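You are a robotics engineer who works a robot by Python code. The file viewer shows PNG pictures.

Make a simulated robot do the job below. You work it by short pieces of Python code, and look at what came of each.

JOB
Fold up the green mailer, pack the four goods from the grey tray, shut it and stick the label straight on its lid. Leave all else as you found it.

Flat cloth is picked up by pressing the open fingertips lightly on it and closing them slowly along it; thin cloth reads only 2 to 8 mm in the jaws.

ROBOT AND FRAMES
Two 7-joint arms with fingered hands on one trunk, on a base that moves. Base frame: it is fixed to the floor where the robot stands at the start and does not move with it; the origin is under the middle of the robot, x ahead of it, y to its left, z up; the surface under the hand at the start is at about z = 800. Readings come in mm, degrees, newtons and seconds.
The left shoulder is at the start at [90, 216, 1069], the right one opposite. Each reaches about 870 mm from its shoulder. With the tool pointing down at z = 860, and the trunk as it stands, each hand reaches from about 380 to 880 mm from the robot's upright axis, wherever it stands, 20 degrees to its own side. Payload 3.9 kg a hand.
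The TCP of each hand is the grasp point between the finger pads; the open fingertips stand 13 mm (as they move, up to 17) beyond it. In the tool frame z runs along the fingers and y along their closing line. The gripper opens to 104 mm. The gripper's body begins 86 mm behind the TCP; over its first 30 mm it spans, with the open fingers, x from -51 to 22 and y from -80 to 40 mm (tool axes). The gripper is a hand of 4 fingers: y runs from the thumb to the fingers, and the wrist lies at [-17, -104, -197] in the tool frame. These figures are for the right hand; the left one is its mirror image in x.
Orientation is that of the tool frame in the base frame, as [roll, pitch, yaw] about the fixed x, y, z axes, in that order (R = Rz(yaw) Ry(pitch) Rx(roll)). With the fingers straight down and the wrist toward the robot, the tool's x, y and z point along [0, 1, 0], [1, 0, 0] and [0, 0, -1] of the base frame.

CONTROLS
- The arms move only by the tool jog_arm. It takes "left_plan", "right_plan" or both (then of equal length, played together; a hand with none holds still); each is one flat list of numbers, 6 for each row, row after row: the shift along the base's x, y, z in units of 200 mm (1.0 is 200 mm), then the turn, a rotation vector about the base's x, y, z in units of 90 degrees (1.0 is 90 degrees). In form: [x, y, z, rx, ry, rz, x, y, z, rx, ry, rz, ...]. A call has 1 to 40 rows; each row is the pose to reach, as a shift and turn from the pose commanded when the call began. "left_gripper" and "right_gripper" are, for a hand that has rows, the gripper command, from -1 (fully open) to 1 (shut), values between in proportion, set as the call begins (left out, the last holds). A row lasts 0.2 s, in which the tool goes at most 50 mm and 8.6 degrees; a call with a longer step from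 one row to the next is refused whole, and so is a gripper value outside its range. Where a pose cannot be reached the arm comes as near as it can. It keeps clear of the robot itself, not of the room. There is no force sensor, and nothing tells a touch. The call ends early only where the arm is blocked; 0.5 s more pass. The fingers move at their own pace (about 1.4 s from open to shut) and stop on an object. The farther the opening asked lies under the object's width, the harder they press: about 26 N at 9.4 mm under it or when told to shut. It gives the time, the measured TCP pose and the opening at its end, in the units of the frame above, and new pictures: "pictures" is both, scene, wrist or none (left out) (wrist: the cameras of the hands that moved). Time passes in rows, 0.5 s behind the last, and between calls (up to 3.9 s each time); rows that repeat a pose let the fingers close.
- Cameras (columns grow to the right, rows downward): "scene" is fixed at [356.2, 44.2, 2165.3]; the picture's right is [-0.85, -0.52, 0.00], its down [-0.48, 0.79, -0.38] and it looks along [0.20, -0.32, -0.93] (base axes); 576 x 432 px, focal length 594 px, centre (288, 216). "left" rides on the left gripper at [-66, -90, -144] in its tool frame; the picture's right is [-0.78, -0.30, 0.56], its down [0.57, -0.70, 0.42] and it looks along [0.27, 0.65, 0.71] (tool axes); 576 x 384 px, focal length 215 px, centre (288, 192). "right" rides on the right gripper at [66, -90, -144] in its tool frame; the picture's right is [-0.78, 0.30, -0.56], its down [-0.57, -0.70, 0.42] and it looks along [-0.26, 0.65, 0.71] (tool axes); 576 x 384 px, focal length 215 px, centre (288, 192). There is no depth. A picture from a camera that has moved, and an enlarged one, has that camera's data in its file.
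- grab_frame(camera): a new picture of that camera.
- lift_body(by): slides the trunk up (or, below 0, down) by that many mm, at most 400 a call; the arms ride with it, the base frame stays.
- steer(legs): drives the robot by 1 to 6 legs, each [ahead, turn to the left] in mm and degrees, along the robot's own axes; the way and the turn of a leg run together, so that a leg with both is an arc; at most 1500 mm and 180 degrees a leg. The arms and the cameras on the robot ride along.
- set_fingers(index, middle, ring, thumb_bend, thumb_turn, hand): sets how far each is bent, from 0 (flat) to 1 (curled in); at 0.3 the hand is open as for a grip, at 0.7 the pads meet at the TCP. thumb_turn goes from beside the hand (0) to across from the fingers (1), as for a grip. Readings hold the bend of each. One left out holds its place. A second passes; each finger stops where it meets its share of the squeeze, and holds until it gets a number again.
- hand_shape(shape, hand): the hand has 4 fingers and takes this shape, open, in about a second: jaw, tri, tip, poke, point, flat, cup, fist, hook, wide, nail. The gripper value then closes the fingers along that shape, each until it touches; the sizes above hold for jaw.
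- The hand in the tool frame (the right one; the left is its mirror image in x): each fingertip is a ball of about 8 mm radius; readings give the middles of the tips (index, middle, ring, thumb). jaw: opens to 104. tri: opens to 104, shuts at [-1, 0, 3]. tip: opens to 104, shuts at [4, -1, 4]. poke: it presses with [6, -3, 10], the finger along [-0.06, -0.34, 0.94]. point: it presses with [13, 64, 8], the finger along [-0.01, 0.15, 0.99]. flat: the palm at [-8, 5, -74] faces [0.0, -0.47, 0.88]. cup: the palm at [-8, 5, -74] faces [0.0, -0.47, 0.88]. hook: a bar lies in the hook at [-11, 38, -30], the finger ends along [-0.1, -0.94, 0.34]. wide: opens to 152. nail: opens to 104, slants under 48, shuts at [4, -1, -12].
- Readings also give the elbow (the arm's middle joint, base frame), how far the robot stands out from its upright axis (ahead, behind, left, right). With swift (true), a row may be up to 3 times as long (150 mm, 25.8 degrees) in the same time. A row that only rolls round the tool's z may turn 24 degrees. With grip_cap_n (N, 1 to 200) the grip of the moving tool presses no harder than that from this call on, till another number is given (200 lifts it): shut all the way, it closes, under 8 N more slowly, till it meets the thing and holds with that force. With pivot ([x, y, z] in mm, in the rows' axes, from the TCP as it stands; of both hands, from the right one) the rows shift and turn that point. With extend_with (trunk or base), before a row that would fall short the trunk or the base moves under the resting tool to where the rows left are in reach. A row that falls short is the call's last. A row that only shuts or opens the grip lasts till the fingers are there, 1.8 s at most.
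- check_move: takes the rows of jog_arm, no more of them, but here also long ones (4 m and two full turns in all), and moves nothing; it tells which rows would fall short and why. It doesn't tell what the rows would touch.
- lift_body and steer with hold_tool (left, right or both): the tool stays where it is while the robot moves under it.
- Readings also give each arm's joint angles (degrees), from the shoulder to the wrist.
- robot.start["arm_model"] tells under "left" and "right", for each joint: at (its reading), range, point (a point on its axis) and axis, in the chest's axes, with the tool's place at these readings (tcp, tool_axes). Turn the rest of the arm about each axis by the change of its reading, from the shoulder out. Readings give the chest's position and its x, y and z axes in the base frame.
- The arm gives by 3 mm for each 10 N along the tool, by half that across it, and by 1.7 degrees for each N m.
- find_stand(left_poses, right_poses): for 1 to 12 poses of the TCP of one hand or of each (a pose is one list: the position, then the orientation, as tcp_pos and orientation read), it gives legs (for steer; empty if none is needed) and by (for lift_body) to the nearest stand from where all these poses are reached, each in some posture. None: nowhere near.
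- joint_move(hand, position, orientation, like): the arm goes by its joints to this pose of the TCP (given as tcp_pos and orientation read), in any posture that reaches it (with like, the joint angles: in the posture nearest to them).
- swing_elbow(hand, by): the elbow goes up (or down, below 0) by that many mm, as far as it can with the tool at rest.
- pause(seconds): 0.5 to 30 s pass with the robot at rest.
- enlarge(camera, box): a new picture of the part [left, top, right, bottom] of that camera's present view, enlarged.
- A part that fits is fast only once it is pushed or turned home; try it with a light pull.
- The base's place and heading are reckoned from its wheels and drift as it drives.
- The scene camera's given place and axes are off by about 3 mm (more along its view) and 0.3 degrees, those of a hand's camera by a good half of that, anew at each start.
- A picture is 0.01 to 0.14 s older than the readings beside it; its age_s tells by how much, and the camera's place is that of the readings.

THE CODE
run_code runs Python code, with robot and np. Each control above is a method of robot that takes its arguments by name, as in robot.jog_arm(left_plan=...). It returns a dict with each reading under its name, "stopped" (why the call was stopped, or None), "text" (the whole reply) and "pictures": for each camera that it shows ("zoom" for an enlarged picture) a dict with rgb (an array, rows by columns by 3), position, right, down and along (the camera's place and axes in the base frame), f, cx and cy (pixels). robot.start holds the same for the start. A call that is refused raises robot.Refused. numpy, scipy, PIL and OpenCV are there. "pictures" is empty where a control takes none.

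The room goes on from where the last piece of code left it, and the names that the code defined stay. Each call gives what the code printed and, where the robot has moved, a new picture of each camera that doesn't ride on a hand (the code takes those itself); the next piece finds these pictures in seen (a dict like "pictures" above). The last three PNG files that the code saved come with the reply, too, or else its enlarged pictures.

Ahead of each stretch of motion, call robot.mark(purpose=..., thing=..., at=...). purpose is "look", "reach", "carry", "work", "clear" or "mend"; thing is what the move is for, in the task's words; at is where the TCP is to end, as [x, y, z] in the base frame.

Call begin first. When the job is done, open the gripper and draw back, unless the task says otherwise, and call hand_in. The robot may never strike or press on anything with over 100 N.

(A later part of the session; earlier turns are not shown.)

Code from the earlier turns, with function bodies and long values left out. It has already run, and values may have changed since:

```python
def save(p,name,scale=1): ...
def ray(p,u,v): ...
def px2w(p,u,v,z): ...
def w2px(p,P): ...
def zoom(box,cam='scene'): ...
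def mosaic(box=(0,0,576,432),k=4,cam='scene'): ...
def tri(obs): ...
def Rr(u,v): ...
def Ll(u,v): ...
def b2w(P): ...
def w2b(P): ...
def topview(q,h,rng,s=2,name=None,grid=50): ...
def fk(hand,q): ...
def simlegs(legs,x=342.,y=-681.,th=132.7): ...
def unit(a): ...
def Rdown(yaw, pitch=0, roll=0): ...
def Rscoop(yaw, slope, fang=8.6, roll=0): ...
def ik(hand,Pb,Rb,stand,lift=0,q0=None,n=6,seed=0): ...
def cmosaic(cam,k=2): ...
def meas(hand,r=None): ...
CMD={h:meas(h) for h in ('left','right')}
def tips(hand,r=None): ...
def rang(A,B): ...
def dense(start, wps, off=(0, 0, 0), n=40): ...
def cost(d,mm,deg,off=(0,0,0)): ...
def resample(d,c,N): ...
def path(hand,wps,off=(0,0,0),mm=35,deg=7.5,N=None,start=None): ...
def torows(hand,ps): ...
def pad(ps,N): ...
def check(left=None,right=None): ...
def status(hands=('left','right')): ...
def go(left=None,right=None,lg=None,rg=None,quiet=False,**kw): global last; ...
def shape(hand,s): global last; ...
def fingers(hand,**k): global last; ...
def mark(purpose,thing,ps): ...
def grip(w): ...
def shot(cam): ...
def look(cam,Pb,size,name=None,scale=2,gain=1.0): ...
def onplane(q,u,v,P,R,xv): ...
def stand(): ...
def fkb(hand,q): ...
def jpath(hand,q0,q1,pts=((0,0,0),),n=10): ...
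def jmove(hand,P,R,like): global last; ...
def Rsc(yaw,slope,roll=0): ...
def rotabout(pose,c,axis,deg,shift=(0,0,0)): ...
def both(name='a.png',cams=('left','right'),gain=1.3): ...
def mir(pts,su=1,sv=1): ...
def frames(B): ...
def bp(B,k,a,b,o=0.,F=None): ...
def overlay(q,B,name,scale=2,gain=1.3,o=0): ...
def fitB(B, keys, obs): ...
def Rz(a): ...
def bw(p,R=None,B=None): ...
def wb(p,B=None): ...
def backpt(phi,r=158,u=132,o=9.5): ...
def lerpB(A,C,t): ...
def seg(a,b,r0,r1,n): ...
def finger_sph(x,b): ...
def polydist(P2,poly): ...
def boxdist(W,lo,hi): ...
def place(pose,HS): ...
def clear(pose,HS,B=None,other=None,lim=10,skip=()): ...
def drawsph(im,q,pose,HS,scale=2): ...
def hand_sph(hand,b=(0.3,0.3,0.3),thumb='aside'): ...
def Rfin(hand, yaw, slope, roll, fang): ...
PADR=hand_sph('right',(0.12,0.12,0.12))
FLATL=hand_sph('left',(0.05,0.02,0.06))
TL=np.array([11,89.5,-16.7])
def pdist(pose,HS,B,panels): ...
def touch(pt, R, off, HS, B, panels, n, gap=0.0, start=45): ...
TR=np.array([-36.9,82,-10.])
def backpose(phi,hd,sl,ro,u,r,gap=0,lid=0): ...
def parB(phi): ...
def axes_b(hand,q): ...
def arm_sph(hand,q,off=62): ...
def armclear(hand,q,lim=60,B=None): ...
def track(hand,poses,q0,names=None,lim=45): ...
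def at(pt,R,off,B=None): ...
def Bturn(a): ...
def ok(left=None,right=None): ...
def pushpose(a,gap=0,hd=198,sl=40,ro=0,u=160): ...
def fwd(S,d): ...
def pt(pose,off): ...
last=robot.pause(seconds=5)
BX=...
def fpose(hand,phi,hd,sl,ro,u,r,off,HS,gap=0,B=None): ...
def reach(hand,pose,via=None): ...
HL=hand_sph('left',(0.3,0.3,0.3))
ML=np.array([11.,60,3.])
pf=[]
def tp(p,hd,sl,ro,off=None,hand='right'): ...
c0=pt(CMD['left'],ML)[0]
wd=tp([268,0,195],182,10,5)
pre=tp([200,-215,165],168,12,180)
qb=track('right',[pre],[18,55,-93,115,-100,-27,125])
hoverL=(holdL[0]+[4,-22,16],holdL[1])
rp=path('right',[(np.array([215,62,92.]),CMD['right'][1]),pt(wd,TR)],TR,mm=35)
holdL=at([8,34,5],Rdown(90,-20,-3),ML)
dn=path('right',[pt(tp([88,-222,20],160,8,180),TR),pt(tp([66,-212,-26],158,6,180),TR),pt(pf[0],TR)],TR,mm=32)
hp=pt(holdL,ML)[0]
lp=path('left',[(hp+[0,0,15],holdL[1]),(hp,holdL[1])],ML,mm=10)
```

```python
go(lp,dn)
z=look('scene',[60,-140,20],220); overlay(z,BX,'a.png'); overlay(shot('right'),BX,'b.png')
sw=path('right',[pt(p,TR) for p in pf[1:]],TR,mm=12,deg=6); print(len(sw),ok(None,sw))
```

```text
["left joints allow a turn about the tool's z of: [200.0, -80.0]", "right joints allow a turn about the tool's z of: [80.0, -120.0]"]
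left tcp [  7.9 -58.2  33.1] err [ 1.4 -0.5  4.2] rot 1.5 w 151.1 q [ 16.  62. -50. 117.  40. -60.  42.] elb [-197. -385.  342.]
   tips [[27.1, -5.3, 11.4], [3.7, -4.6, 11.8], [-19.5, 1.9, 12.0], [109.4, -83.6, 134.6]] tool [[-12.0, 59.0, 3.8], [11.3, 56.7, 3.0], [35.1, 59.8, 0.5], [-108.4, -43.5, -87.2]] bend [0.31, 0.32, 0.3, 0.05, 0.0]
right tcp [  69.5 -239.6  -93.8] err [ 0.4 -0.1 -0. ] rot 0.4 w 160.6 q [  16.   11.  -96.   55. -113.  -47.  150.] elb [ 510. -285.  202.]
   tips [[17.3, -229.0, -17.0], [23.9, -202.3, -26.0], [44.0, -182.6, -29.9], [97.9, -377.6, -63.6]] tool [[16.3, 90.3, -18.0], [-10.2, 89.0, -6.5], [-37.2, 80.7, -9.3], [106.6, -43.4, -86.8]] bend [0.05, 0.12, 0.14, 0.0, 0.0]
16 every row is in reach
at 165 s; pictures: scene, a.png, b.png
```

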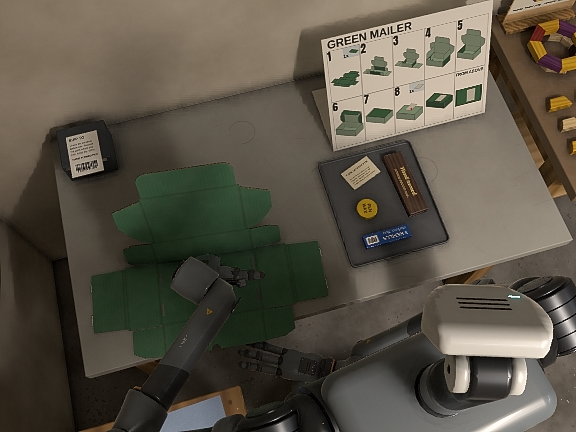

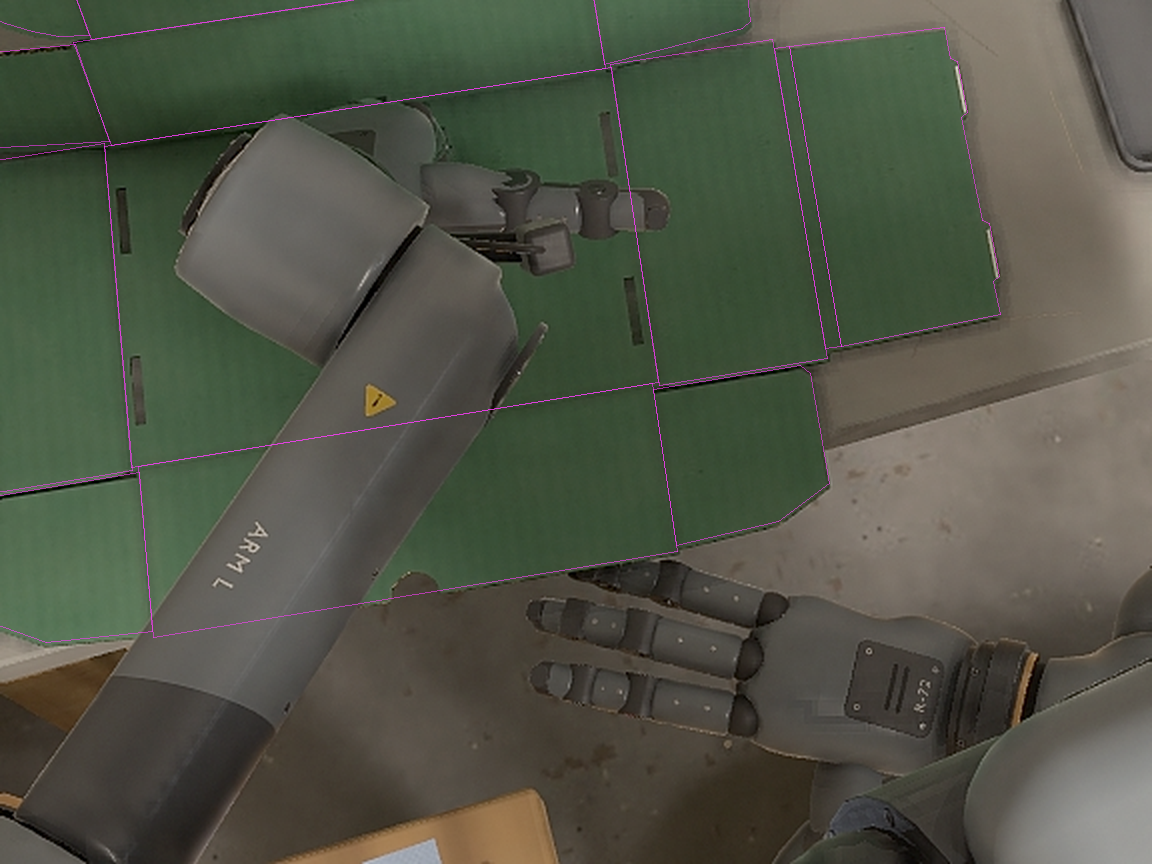

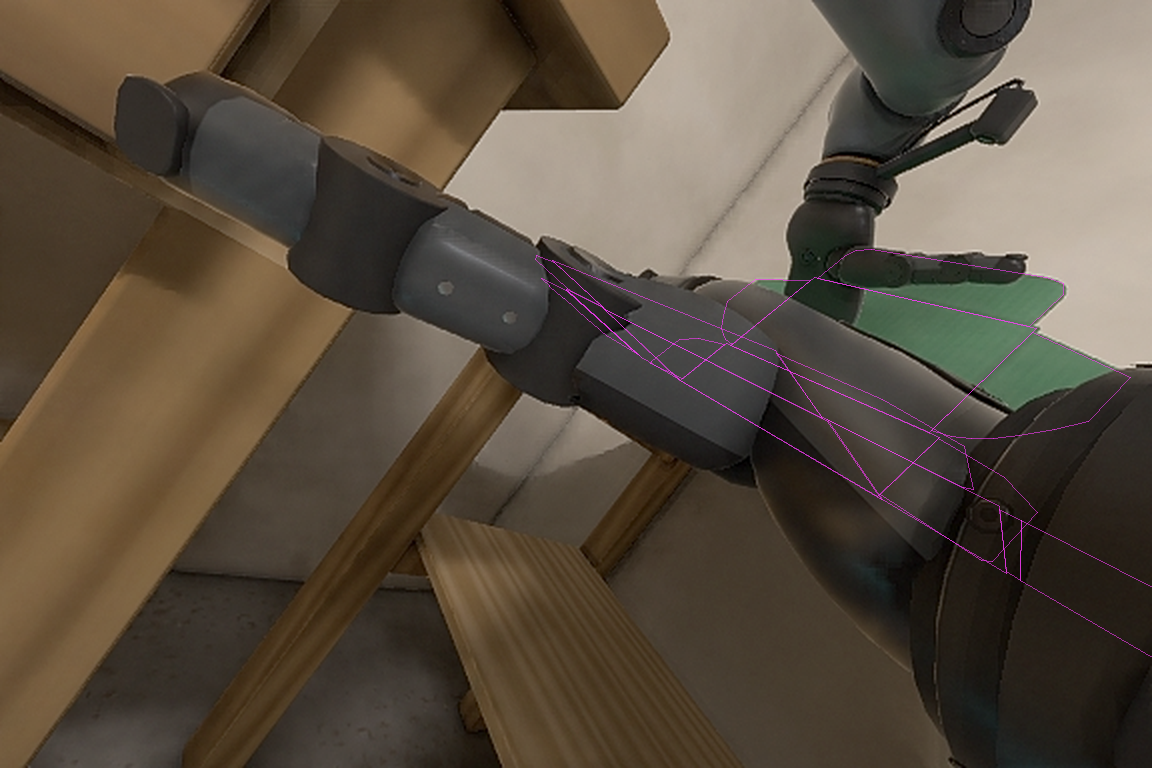

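```python
sw=path('right',[(pt(p,TR)[0]+np.array([0,2.,0])*(i<3),p[1]) for i,p in enumerate(pf[1:])],TR,mm=12,deg=6)
mark('work','front wall of the green mailer',sw)
go(None,sw); status(('left',))
B=dict(BX,front=148)
z=look('scene',[20,-80,30],240); overlay(z,B,'a.png'); overlay(shot('right'),B,'b.png'); overlay(shot('left'),B,'c.png')
```

```text
["right joints allow a turn about the tool's z of: [80.0, -130.0]"]
right tcp [  94.9 -135.8   -1.5] err [-0.3 -0.7  1. ] rot 0.7 w 160.6 q [ 18.  27. -82.  94. -40. -25.  74.] elb [ 585. -256.  230.]
   tips [[20.5, -114.8, 51.1], [29.9, -89.8, 40.1], [50.1, -70.4, 37.9], [110.4, -265.1, 60.3]] tool [[16.3, 90.3, -18.0], [-10.2, 89.0, -6.5], [-36.8, 80.1, -7.9], [106.6, -43.4, -86.8]] bend [0.05, 0.12, 0.15, 0.0, 0.0]
left tcp [  8.3 -54.2  33.1] err [1.8 3.5 4.2] rot 1.9 w 151.1 q [ 16.  62. -50. 117.  40. -60.  42.] elb [-194. -383.  340.]
   tips [[27.8, -1.3, 11.7], [4.4, -0.4, 11.6], [-18.8, 6.1, 12.3], [109.6, -80.6, 134.5]] tool [[-12.0, 59.0, 3.8], [11.3, 56.9, 3.4], [35.1, 59.8, 0.5], [-108.4, -43.5, -87.2]] bend [0.31, 0.32, 0.3, 0.05, 0.0]
at 169 s; pictures: scene, a.png, b.png, c.png
```

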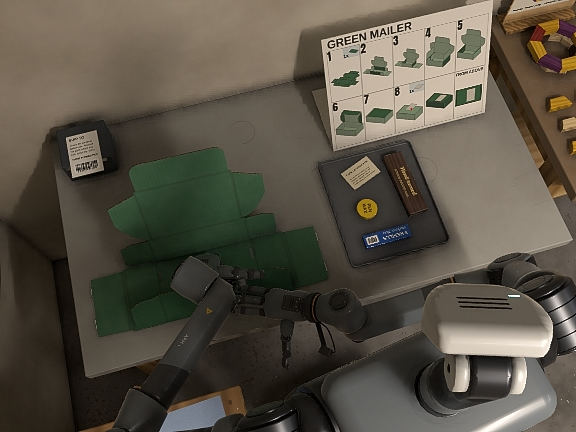

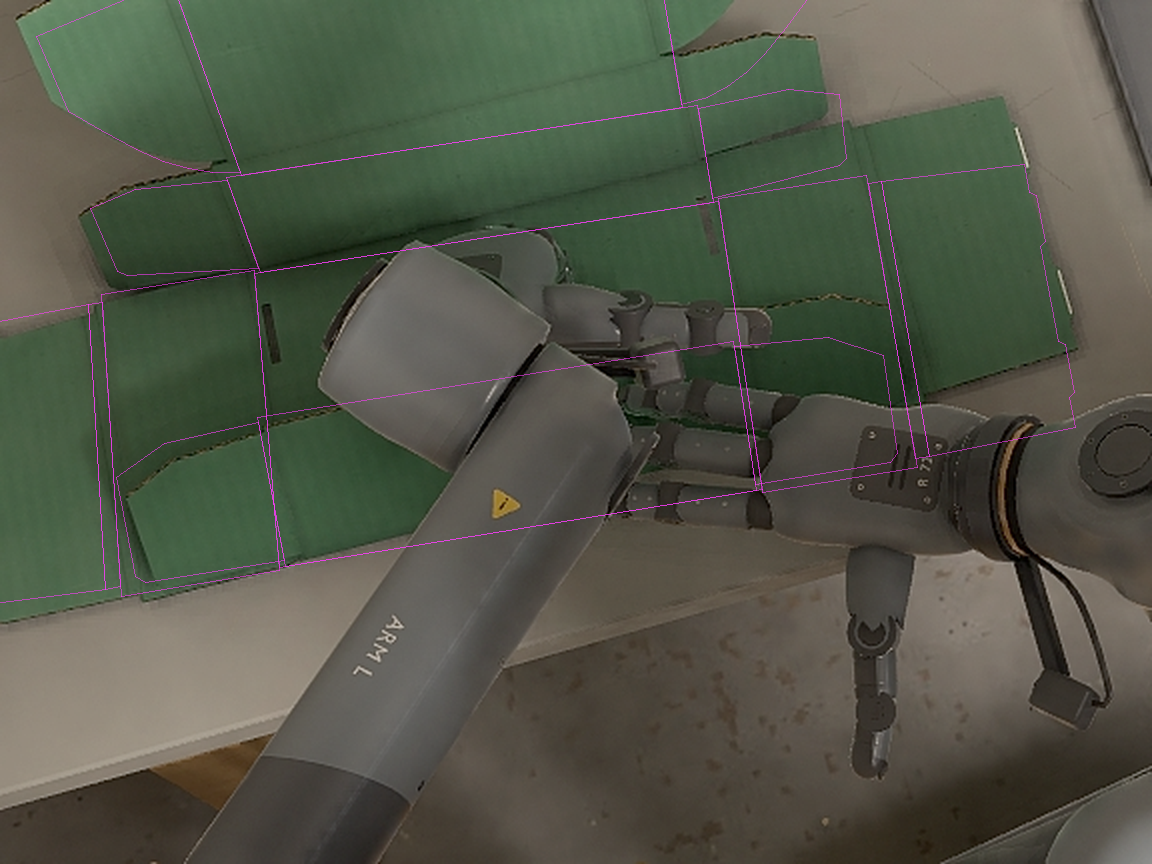

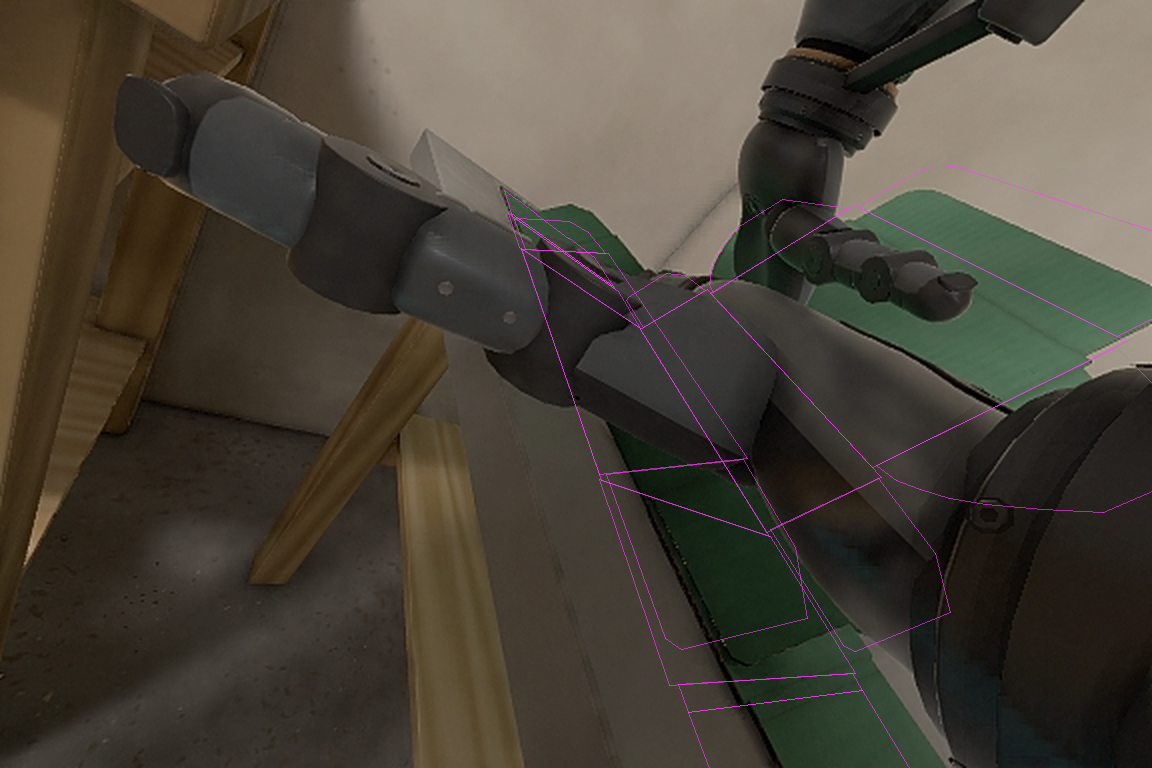

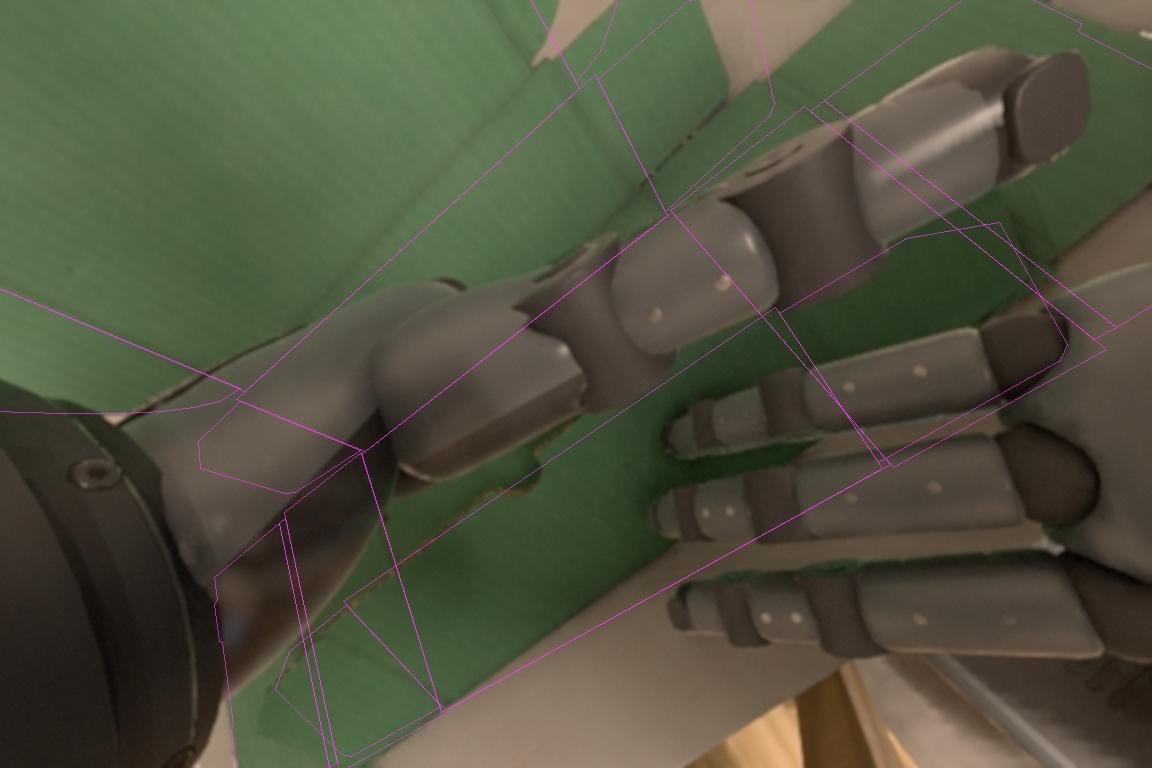

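```python
ql=shot('left')
z2=look('scene',[0,20,30],330); save(z2,'a.png',2)
BX=fitB(dict(BX,yaw=-1,front=138,earFR=0,earFL=0),['x','y','yaw','front','back','earFR','earFL'],[(z,'inR',273.5,69.5,1002,97),(z,'inR',273.5,-69.5,1077,350),(z,'outR',193.5,76.5,849,121),(z,'outL',-193.5,-76.5,143,600),(z,'base',-111.5,40,271,333),(z,'base',111.5,40,708,225),(z,'earFL',-185,-132,126,497),(z,'earFL',-160,-145,175,459),(z,'earFR',160,-145,832,296),(z,'earFR',185,-132,888,306),(z,'earBL',-185,132,80,216),(z,'earBR',185,132,815,39),(z,'dustL',-173,267,17,19)])
overlay(z2,BX,'b.png')
print(clear(meas('right'),PADR,BX,(meas('left'),HL),lim=20))
```

```text
{'x': -4.2, 'y': -22.0, 'yaw': -1.2, 'front': 135.1, 'back': 65.1, 'earFR': -1.7, 'earFL': -2.0} res mm [0.4 0.4 0.6 1.  0.2 0.4 0.8 1.2 0.5 0.3 1.8 1.3 0.9]
{'middle/front': 17, 'middletip/front': 11, 'ring/front': 5, 'ringtip/front': 0}
at 169 s; pictures: a.png, b.png
```

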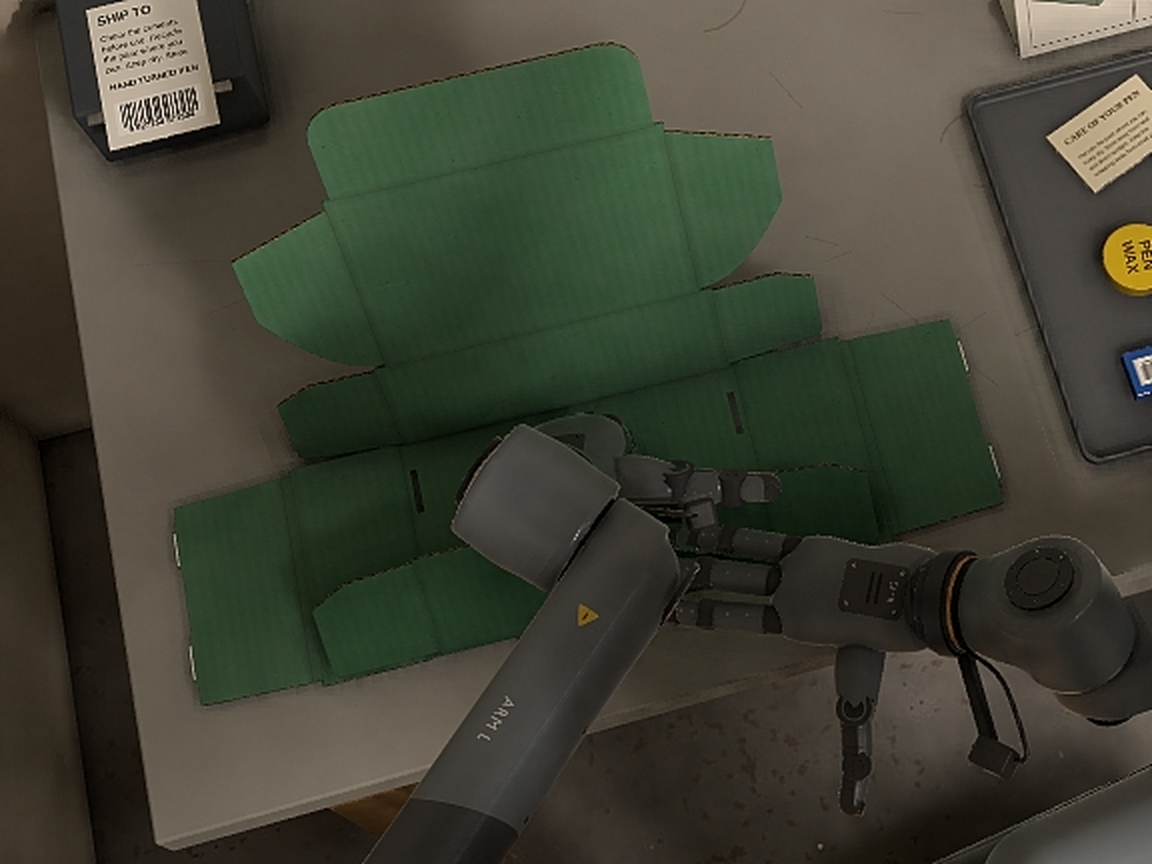

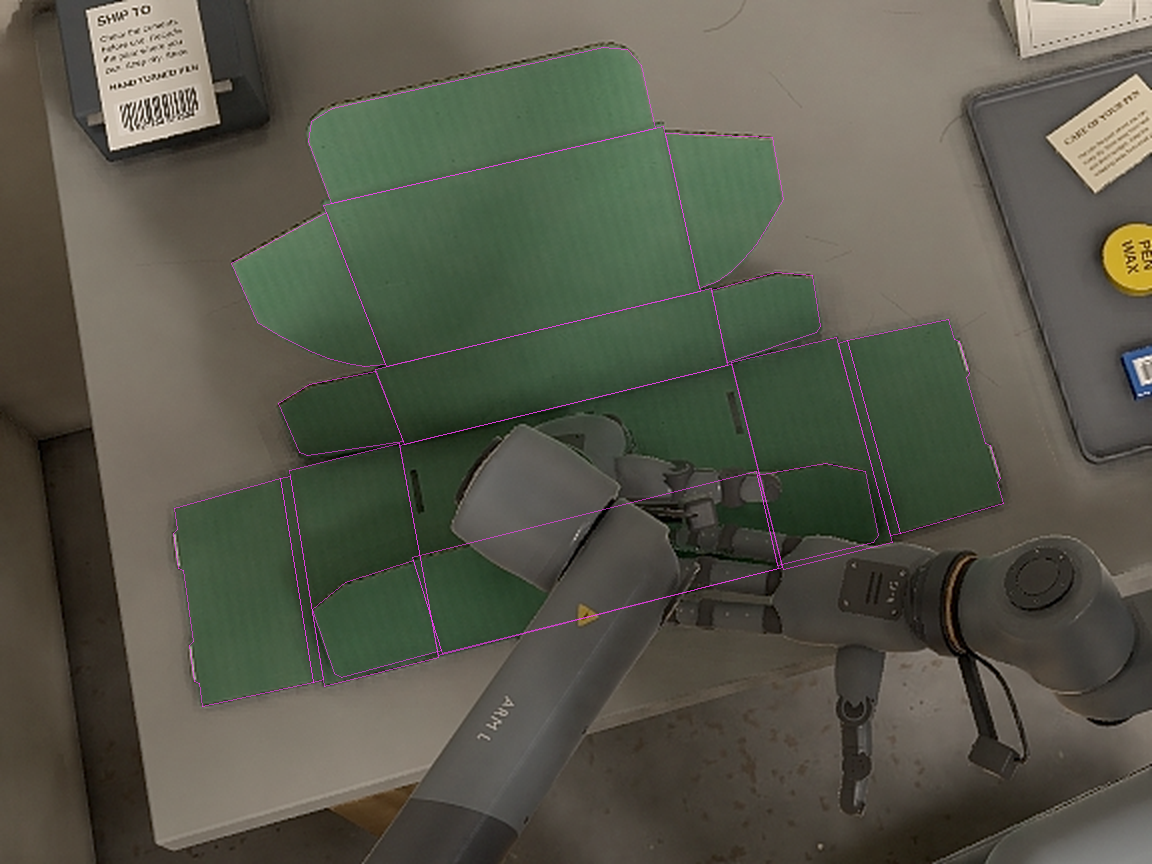

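```python
p1=fpose('right',143,155,27,180,56,56,TR,PADR)[0]; p2,d,Bk=fpose('right',154,155,28,180,56,58,TR,PADR)
print(pt(p1,TR)[0],pt(p2,TR)[0],d,clear(p2,PADR,Bk,(meas('left'),HL),lim=20))
sw=path('right',[pt(p1,TR),pt(p2,TR)],TR,mm=6,deg=4); mark('work','front wall of the green mailer',sw)
go(None,sw); status(('left',))
B=dict(BX,front=150)
z=look('scene',[0,-60,30],240); overlay(z,B,'a.png'); overlay(shot('left'),B,'c.png')
```

```text
[ 50.99026227 -58.42459292  41.84107524] [ 51.17574706 -49.73131803  34.54114434] (np.float64(0.05853661671913102), 'ringtip/front', array([  55., -132.])) {'indextip/front': 19, 'middle/front': 12, 'middletip/front': 7, 'ring/front': 5, 'ringtip/front': 0}
["right joints allow a turn about the tool's z of: [80.0, -140.0]"]
right tcp [  98.  -118.1   -1.8] err [-1.1 -3.7  4.9] rot 1.8 w 160.6 q [ 20.  28. -80.  92. -40. -20.  73.] elb [ 585. -244.  232.]
   tips [[23.1, -101.2, 51.6], [31.5, -75.6, 41.0], [49.8, -55.0, 41.6], [119.3, -247.7, 57.6]] tool [[16.3, 90.3, -18.0], [-10.2, 89.0, -6.5], [-36.7, 82.1, -9.8], [106.6, -43.4, -86.8]] bend [0.05, 0.12, 0.12, 0.0, 0.0]
left tcp [  8.2 -56.3  32.8] err [1.7 1.4 3.9] rot 1.5 w 151.1 q [ 16.  62. -50. 117.  40. -60.  42.] elb [-194. -383.  340.]
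   tips [[27.6, -3.6, 10.9], [3.9, -7.5, 12.1], [-19.0, 3.9, 11.7], [110.0, -82.1, 134.0]] tool [[-12.0, 59.0, 3.8], [11.0, 51.9, 3.9], [35.1, 59.8, 0.5], [-108.4, -43.5, -87.2]] bend [0.31, 0.36, 0.3, 0.05, 0.0]
at 170 s; pictures: scene, a.png, c.png
```

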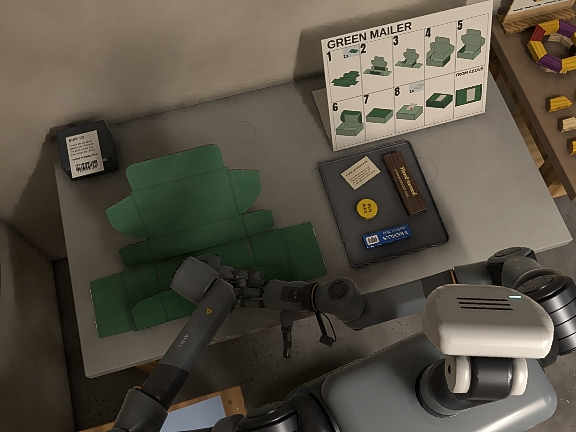

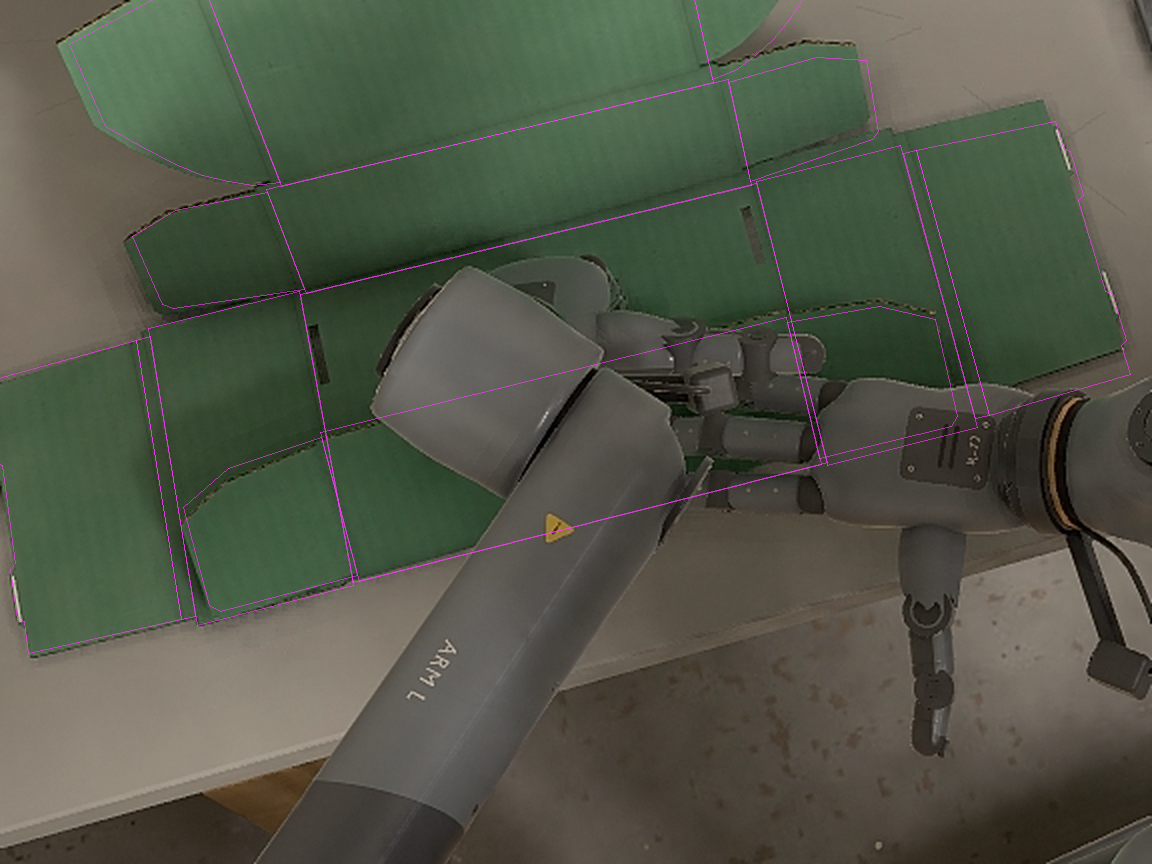

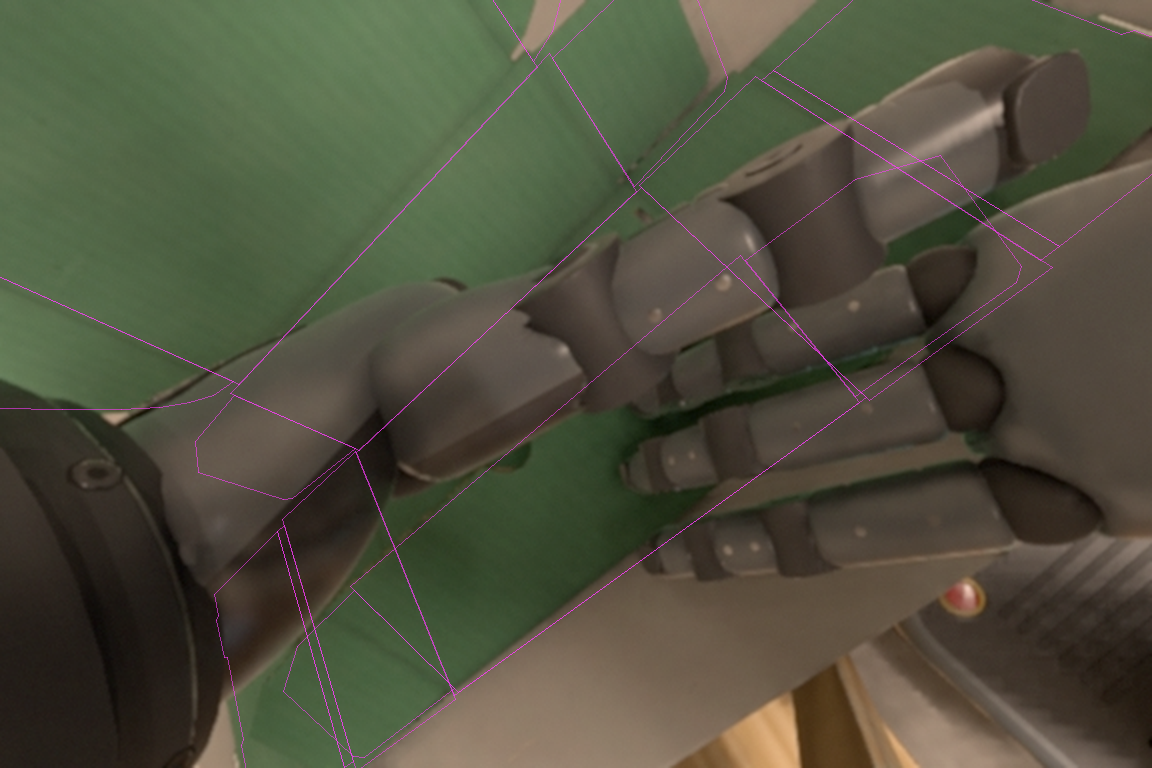

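```python
BX=fitB(dict(BX,yaw=0.3,front=141),['x','y','yaw','front','back','earFR','earFL'],[(z,'inR',273.5,69.5,1043,100),(z,'inR',273.5,-69.5,1123,349),(z,'outR',193.5,76.5,891,129),(z,'outL',-193.5,-76.5,198,625),(z,'inL',-273.5,-69.5,31,658),(z,'base',-111.5,40,319,354),(z,'base',111.5,40,752,235),(z,'earFL',-185,-132,186,517),(z,'earFL',-160,-145,232,477),(z,'earFR',160,-145,878,300),(z,'earFR',185,-132,935,312),(z,'earBL',-185,132,125,241),(z,'earBR',185,132,855,45),(z,'dustL',-173,267,57,44)])
p2,d,Bk=fpose('right',166,155,28,180,54,57,TR,PADR)
print(pt(CMD['right'],TR)[0],pt(p2,TR)[0])
sw=path('right',[pt(p2,TR)],TR,mm=4,deg=4)
go([(holdL[0]+[0,0,-3],holdL[1])],sw)
B=dict(BX,front=147)
z=look('scene',[0,-60,30],240); overlay(z,B,'a.png')
```

```text
{'x': -4.8, 'y': -16.9, 'yaw': 0.4, 'front': 144.8, 'back': 64.7, 'earFR': -14.0, 'earFL': -11.9} res mm [0.4 1.3 0.4 1.3 0.6 0.6 1.1 1.9 2.2 1.3 1.1 1.4 0.8 0.8]
[ 51.17574706 -49.73131803  34.54114434] [ 49.38333547 -38.30221976  23.72145303]
["left joints allow a turn about the tool's z of: [200.0, -80.0]", "right joints allow a turn about the tool's z of: [80.0, -150.0]"]
left tcp [  8.1 -55.3  32.3] err [1.5 2.5 6.4] rot 1.9 w 151.2 q [ 16.  62. -50. 116.  39. -60.  42.] elb [-194. -381.  339.]
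   tips [[27.3, -2.3, 10.8], [3.1, -7.1, 12.4], [-19.4, 5.0, 11.6], [109.8, -81.3, 133.4]] tool [[-12.0, 59.0, 3.8], [11.4, 51.0, 3.7], [35.1, 59.8, 0.5], [-108.4, -43.5, -87.2]] bend [0.31, 0.36, 0.3, 0.05, 0.0]
right tcp [  99.2 -105.7   -9.9] err [ 0.1 -4.1  7.6] rot 2.6 w 160.6 q [ 19.  27. -77.  88. -42. -14.  73.] elb [ 582. -250.  229.]
   tips [[24.3, -91.8, 44.4], [31.6, -65.9, 33.9], [46.6, -43.2, 37.8], [125.7, -234.9, 48.2]] tool [[16.3, 90.3, -18.0], [-10.2, 89.0, -6.5], [-37.0, 86.3, -11.5], [106.6, -43.4, -86.8]] bend [0.05, 0.12, 0.1, 0.0, 0.0]
at 171 s; pictures: scene, a.png
```

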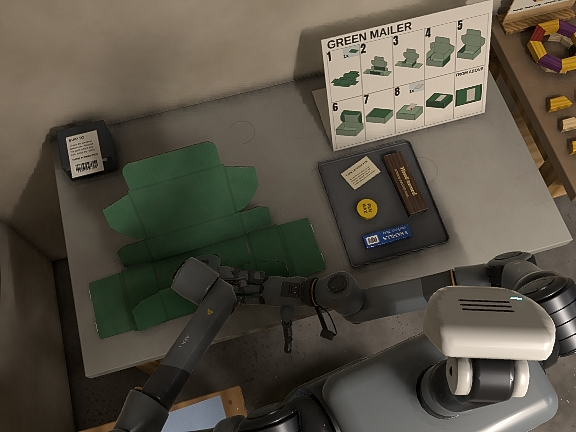

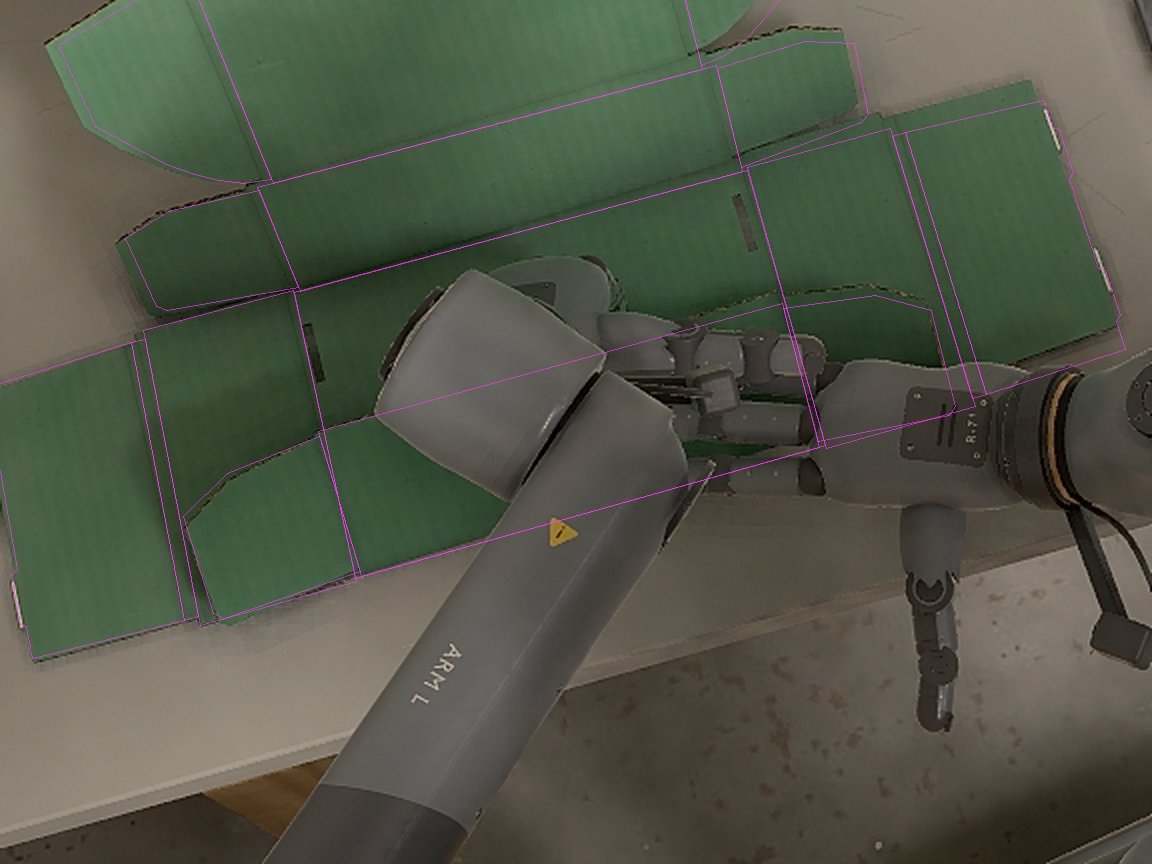

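```python
last=robot.pause(seconds=4)
BX.update(x=-5.2,y=-12.5,yaw=1.9)
kb=[(135,155,25,180,58,58),(115,153,22,180,62,60),(95,152,20,180,66,60),(75,152,18,180,70,60),(62,152,17,180,76,60)]
pb=[fpose('right',*k,TR,PADR)[0] for k in kb]
sw=path('right',[pt(p,TR) for p in pb],TR,mm=9,deg=4); print(len(sw))
go(None,sw); status(('left',))
B=dict(BX,front=80,earFR=-7,earFL=-7)
z=look('scene',[0,-30,30],280); overlay(z,B,'a.png'); ql=shot('left'); overlay(ql,B,'c.png'); qr=shot('right'); overlay(qr,B,'b.png')
```

```text
12
["right joints allow a turn about the tool's z of: [10.0, -260.0]"]
right tcp [ 113.8 -183.7   -4.4] err [-0.5 -2.  -0.5] rot 0.2 w 160.6 q [-19.  15. -52.  91. -67.   7.  60.] elb [ 556. -450.  211.]
   tips [[48.4, -170.1, 61.0], [55.1, -143.9, 50.8], [73.6, -123.2, 48.5], [143.3, -316.5, 43.3]] tool [[16.3, 90.3, -18.0], [-10.2, 89.0, -6.5], [-36.9, 81.4, -8.9], [106.6, -43.4, -86.8]] bend [0.05, 0.12, 0.14, 0.0, 0.0]
left tcp [  8.9 -55.4  32.5] err [2.4 2.3 6.6] rot 1.9 w 151.3 q [ 16.  62. -50. 117.  39. -60.  42.] elb [-194. -381.  339.]
   tips [[28.1, -2.4, 11.0], [4.6, -8.2, 12.3], [-18.6, 4.3, 11.8], [110.8, -81.5, 133.4]] tool [[-12.0, 59.0, 3.8], [10.6, 50.3, 4.3], [35.1, 59.3, 0.8], [-108.4, -43.5, -87.2]] bend [0.31, 0.37, 0.3, 0.05, 0.0]
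at 178 s; pictures: scene, a.png, c.png, b.png
```

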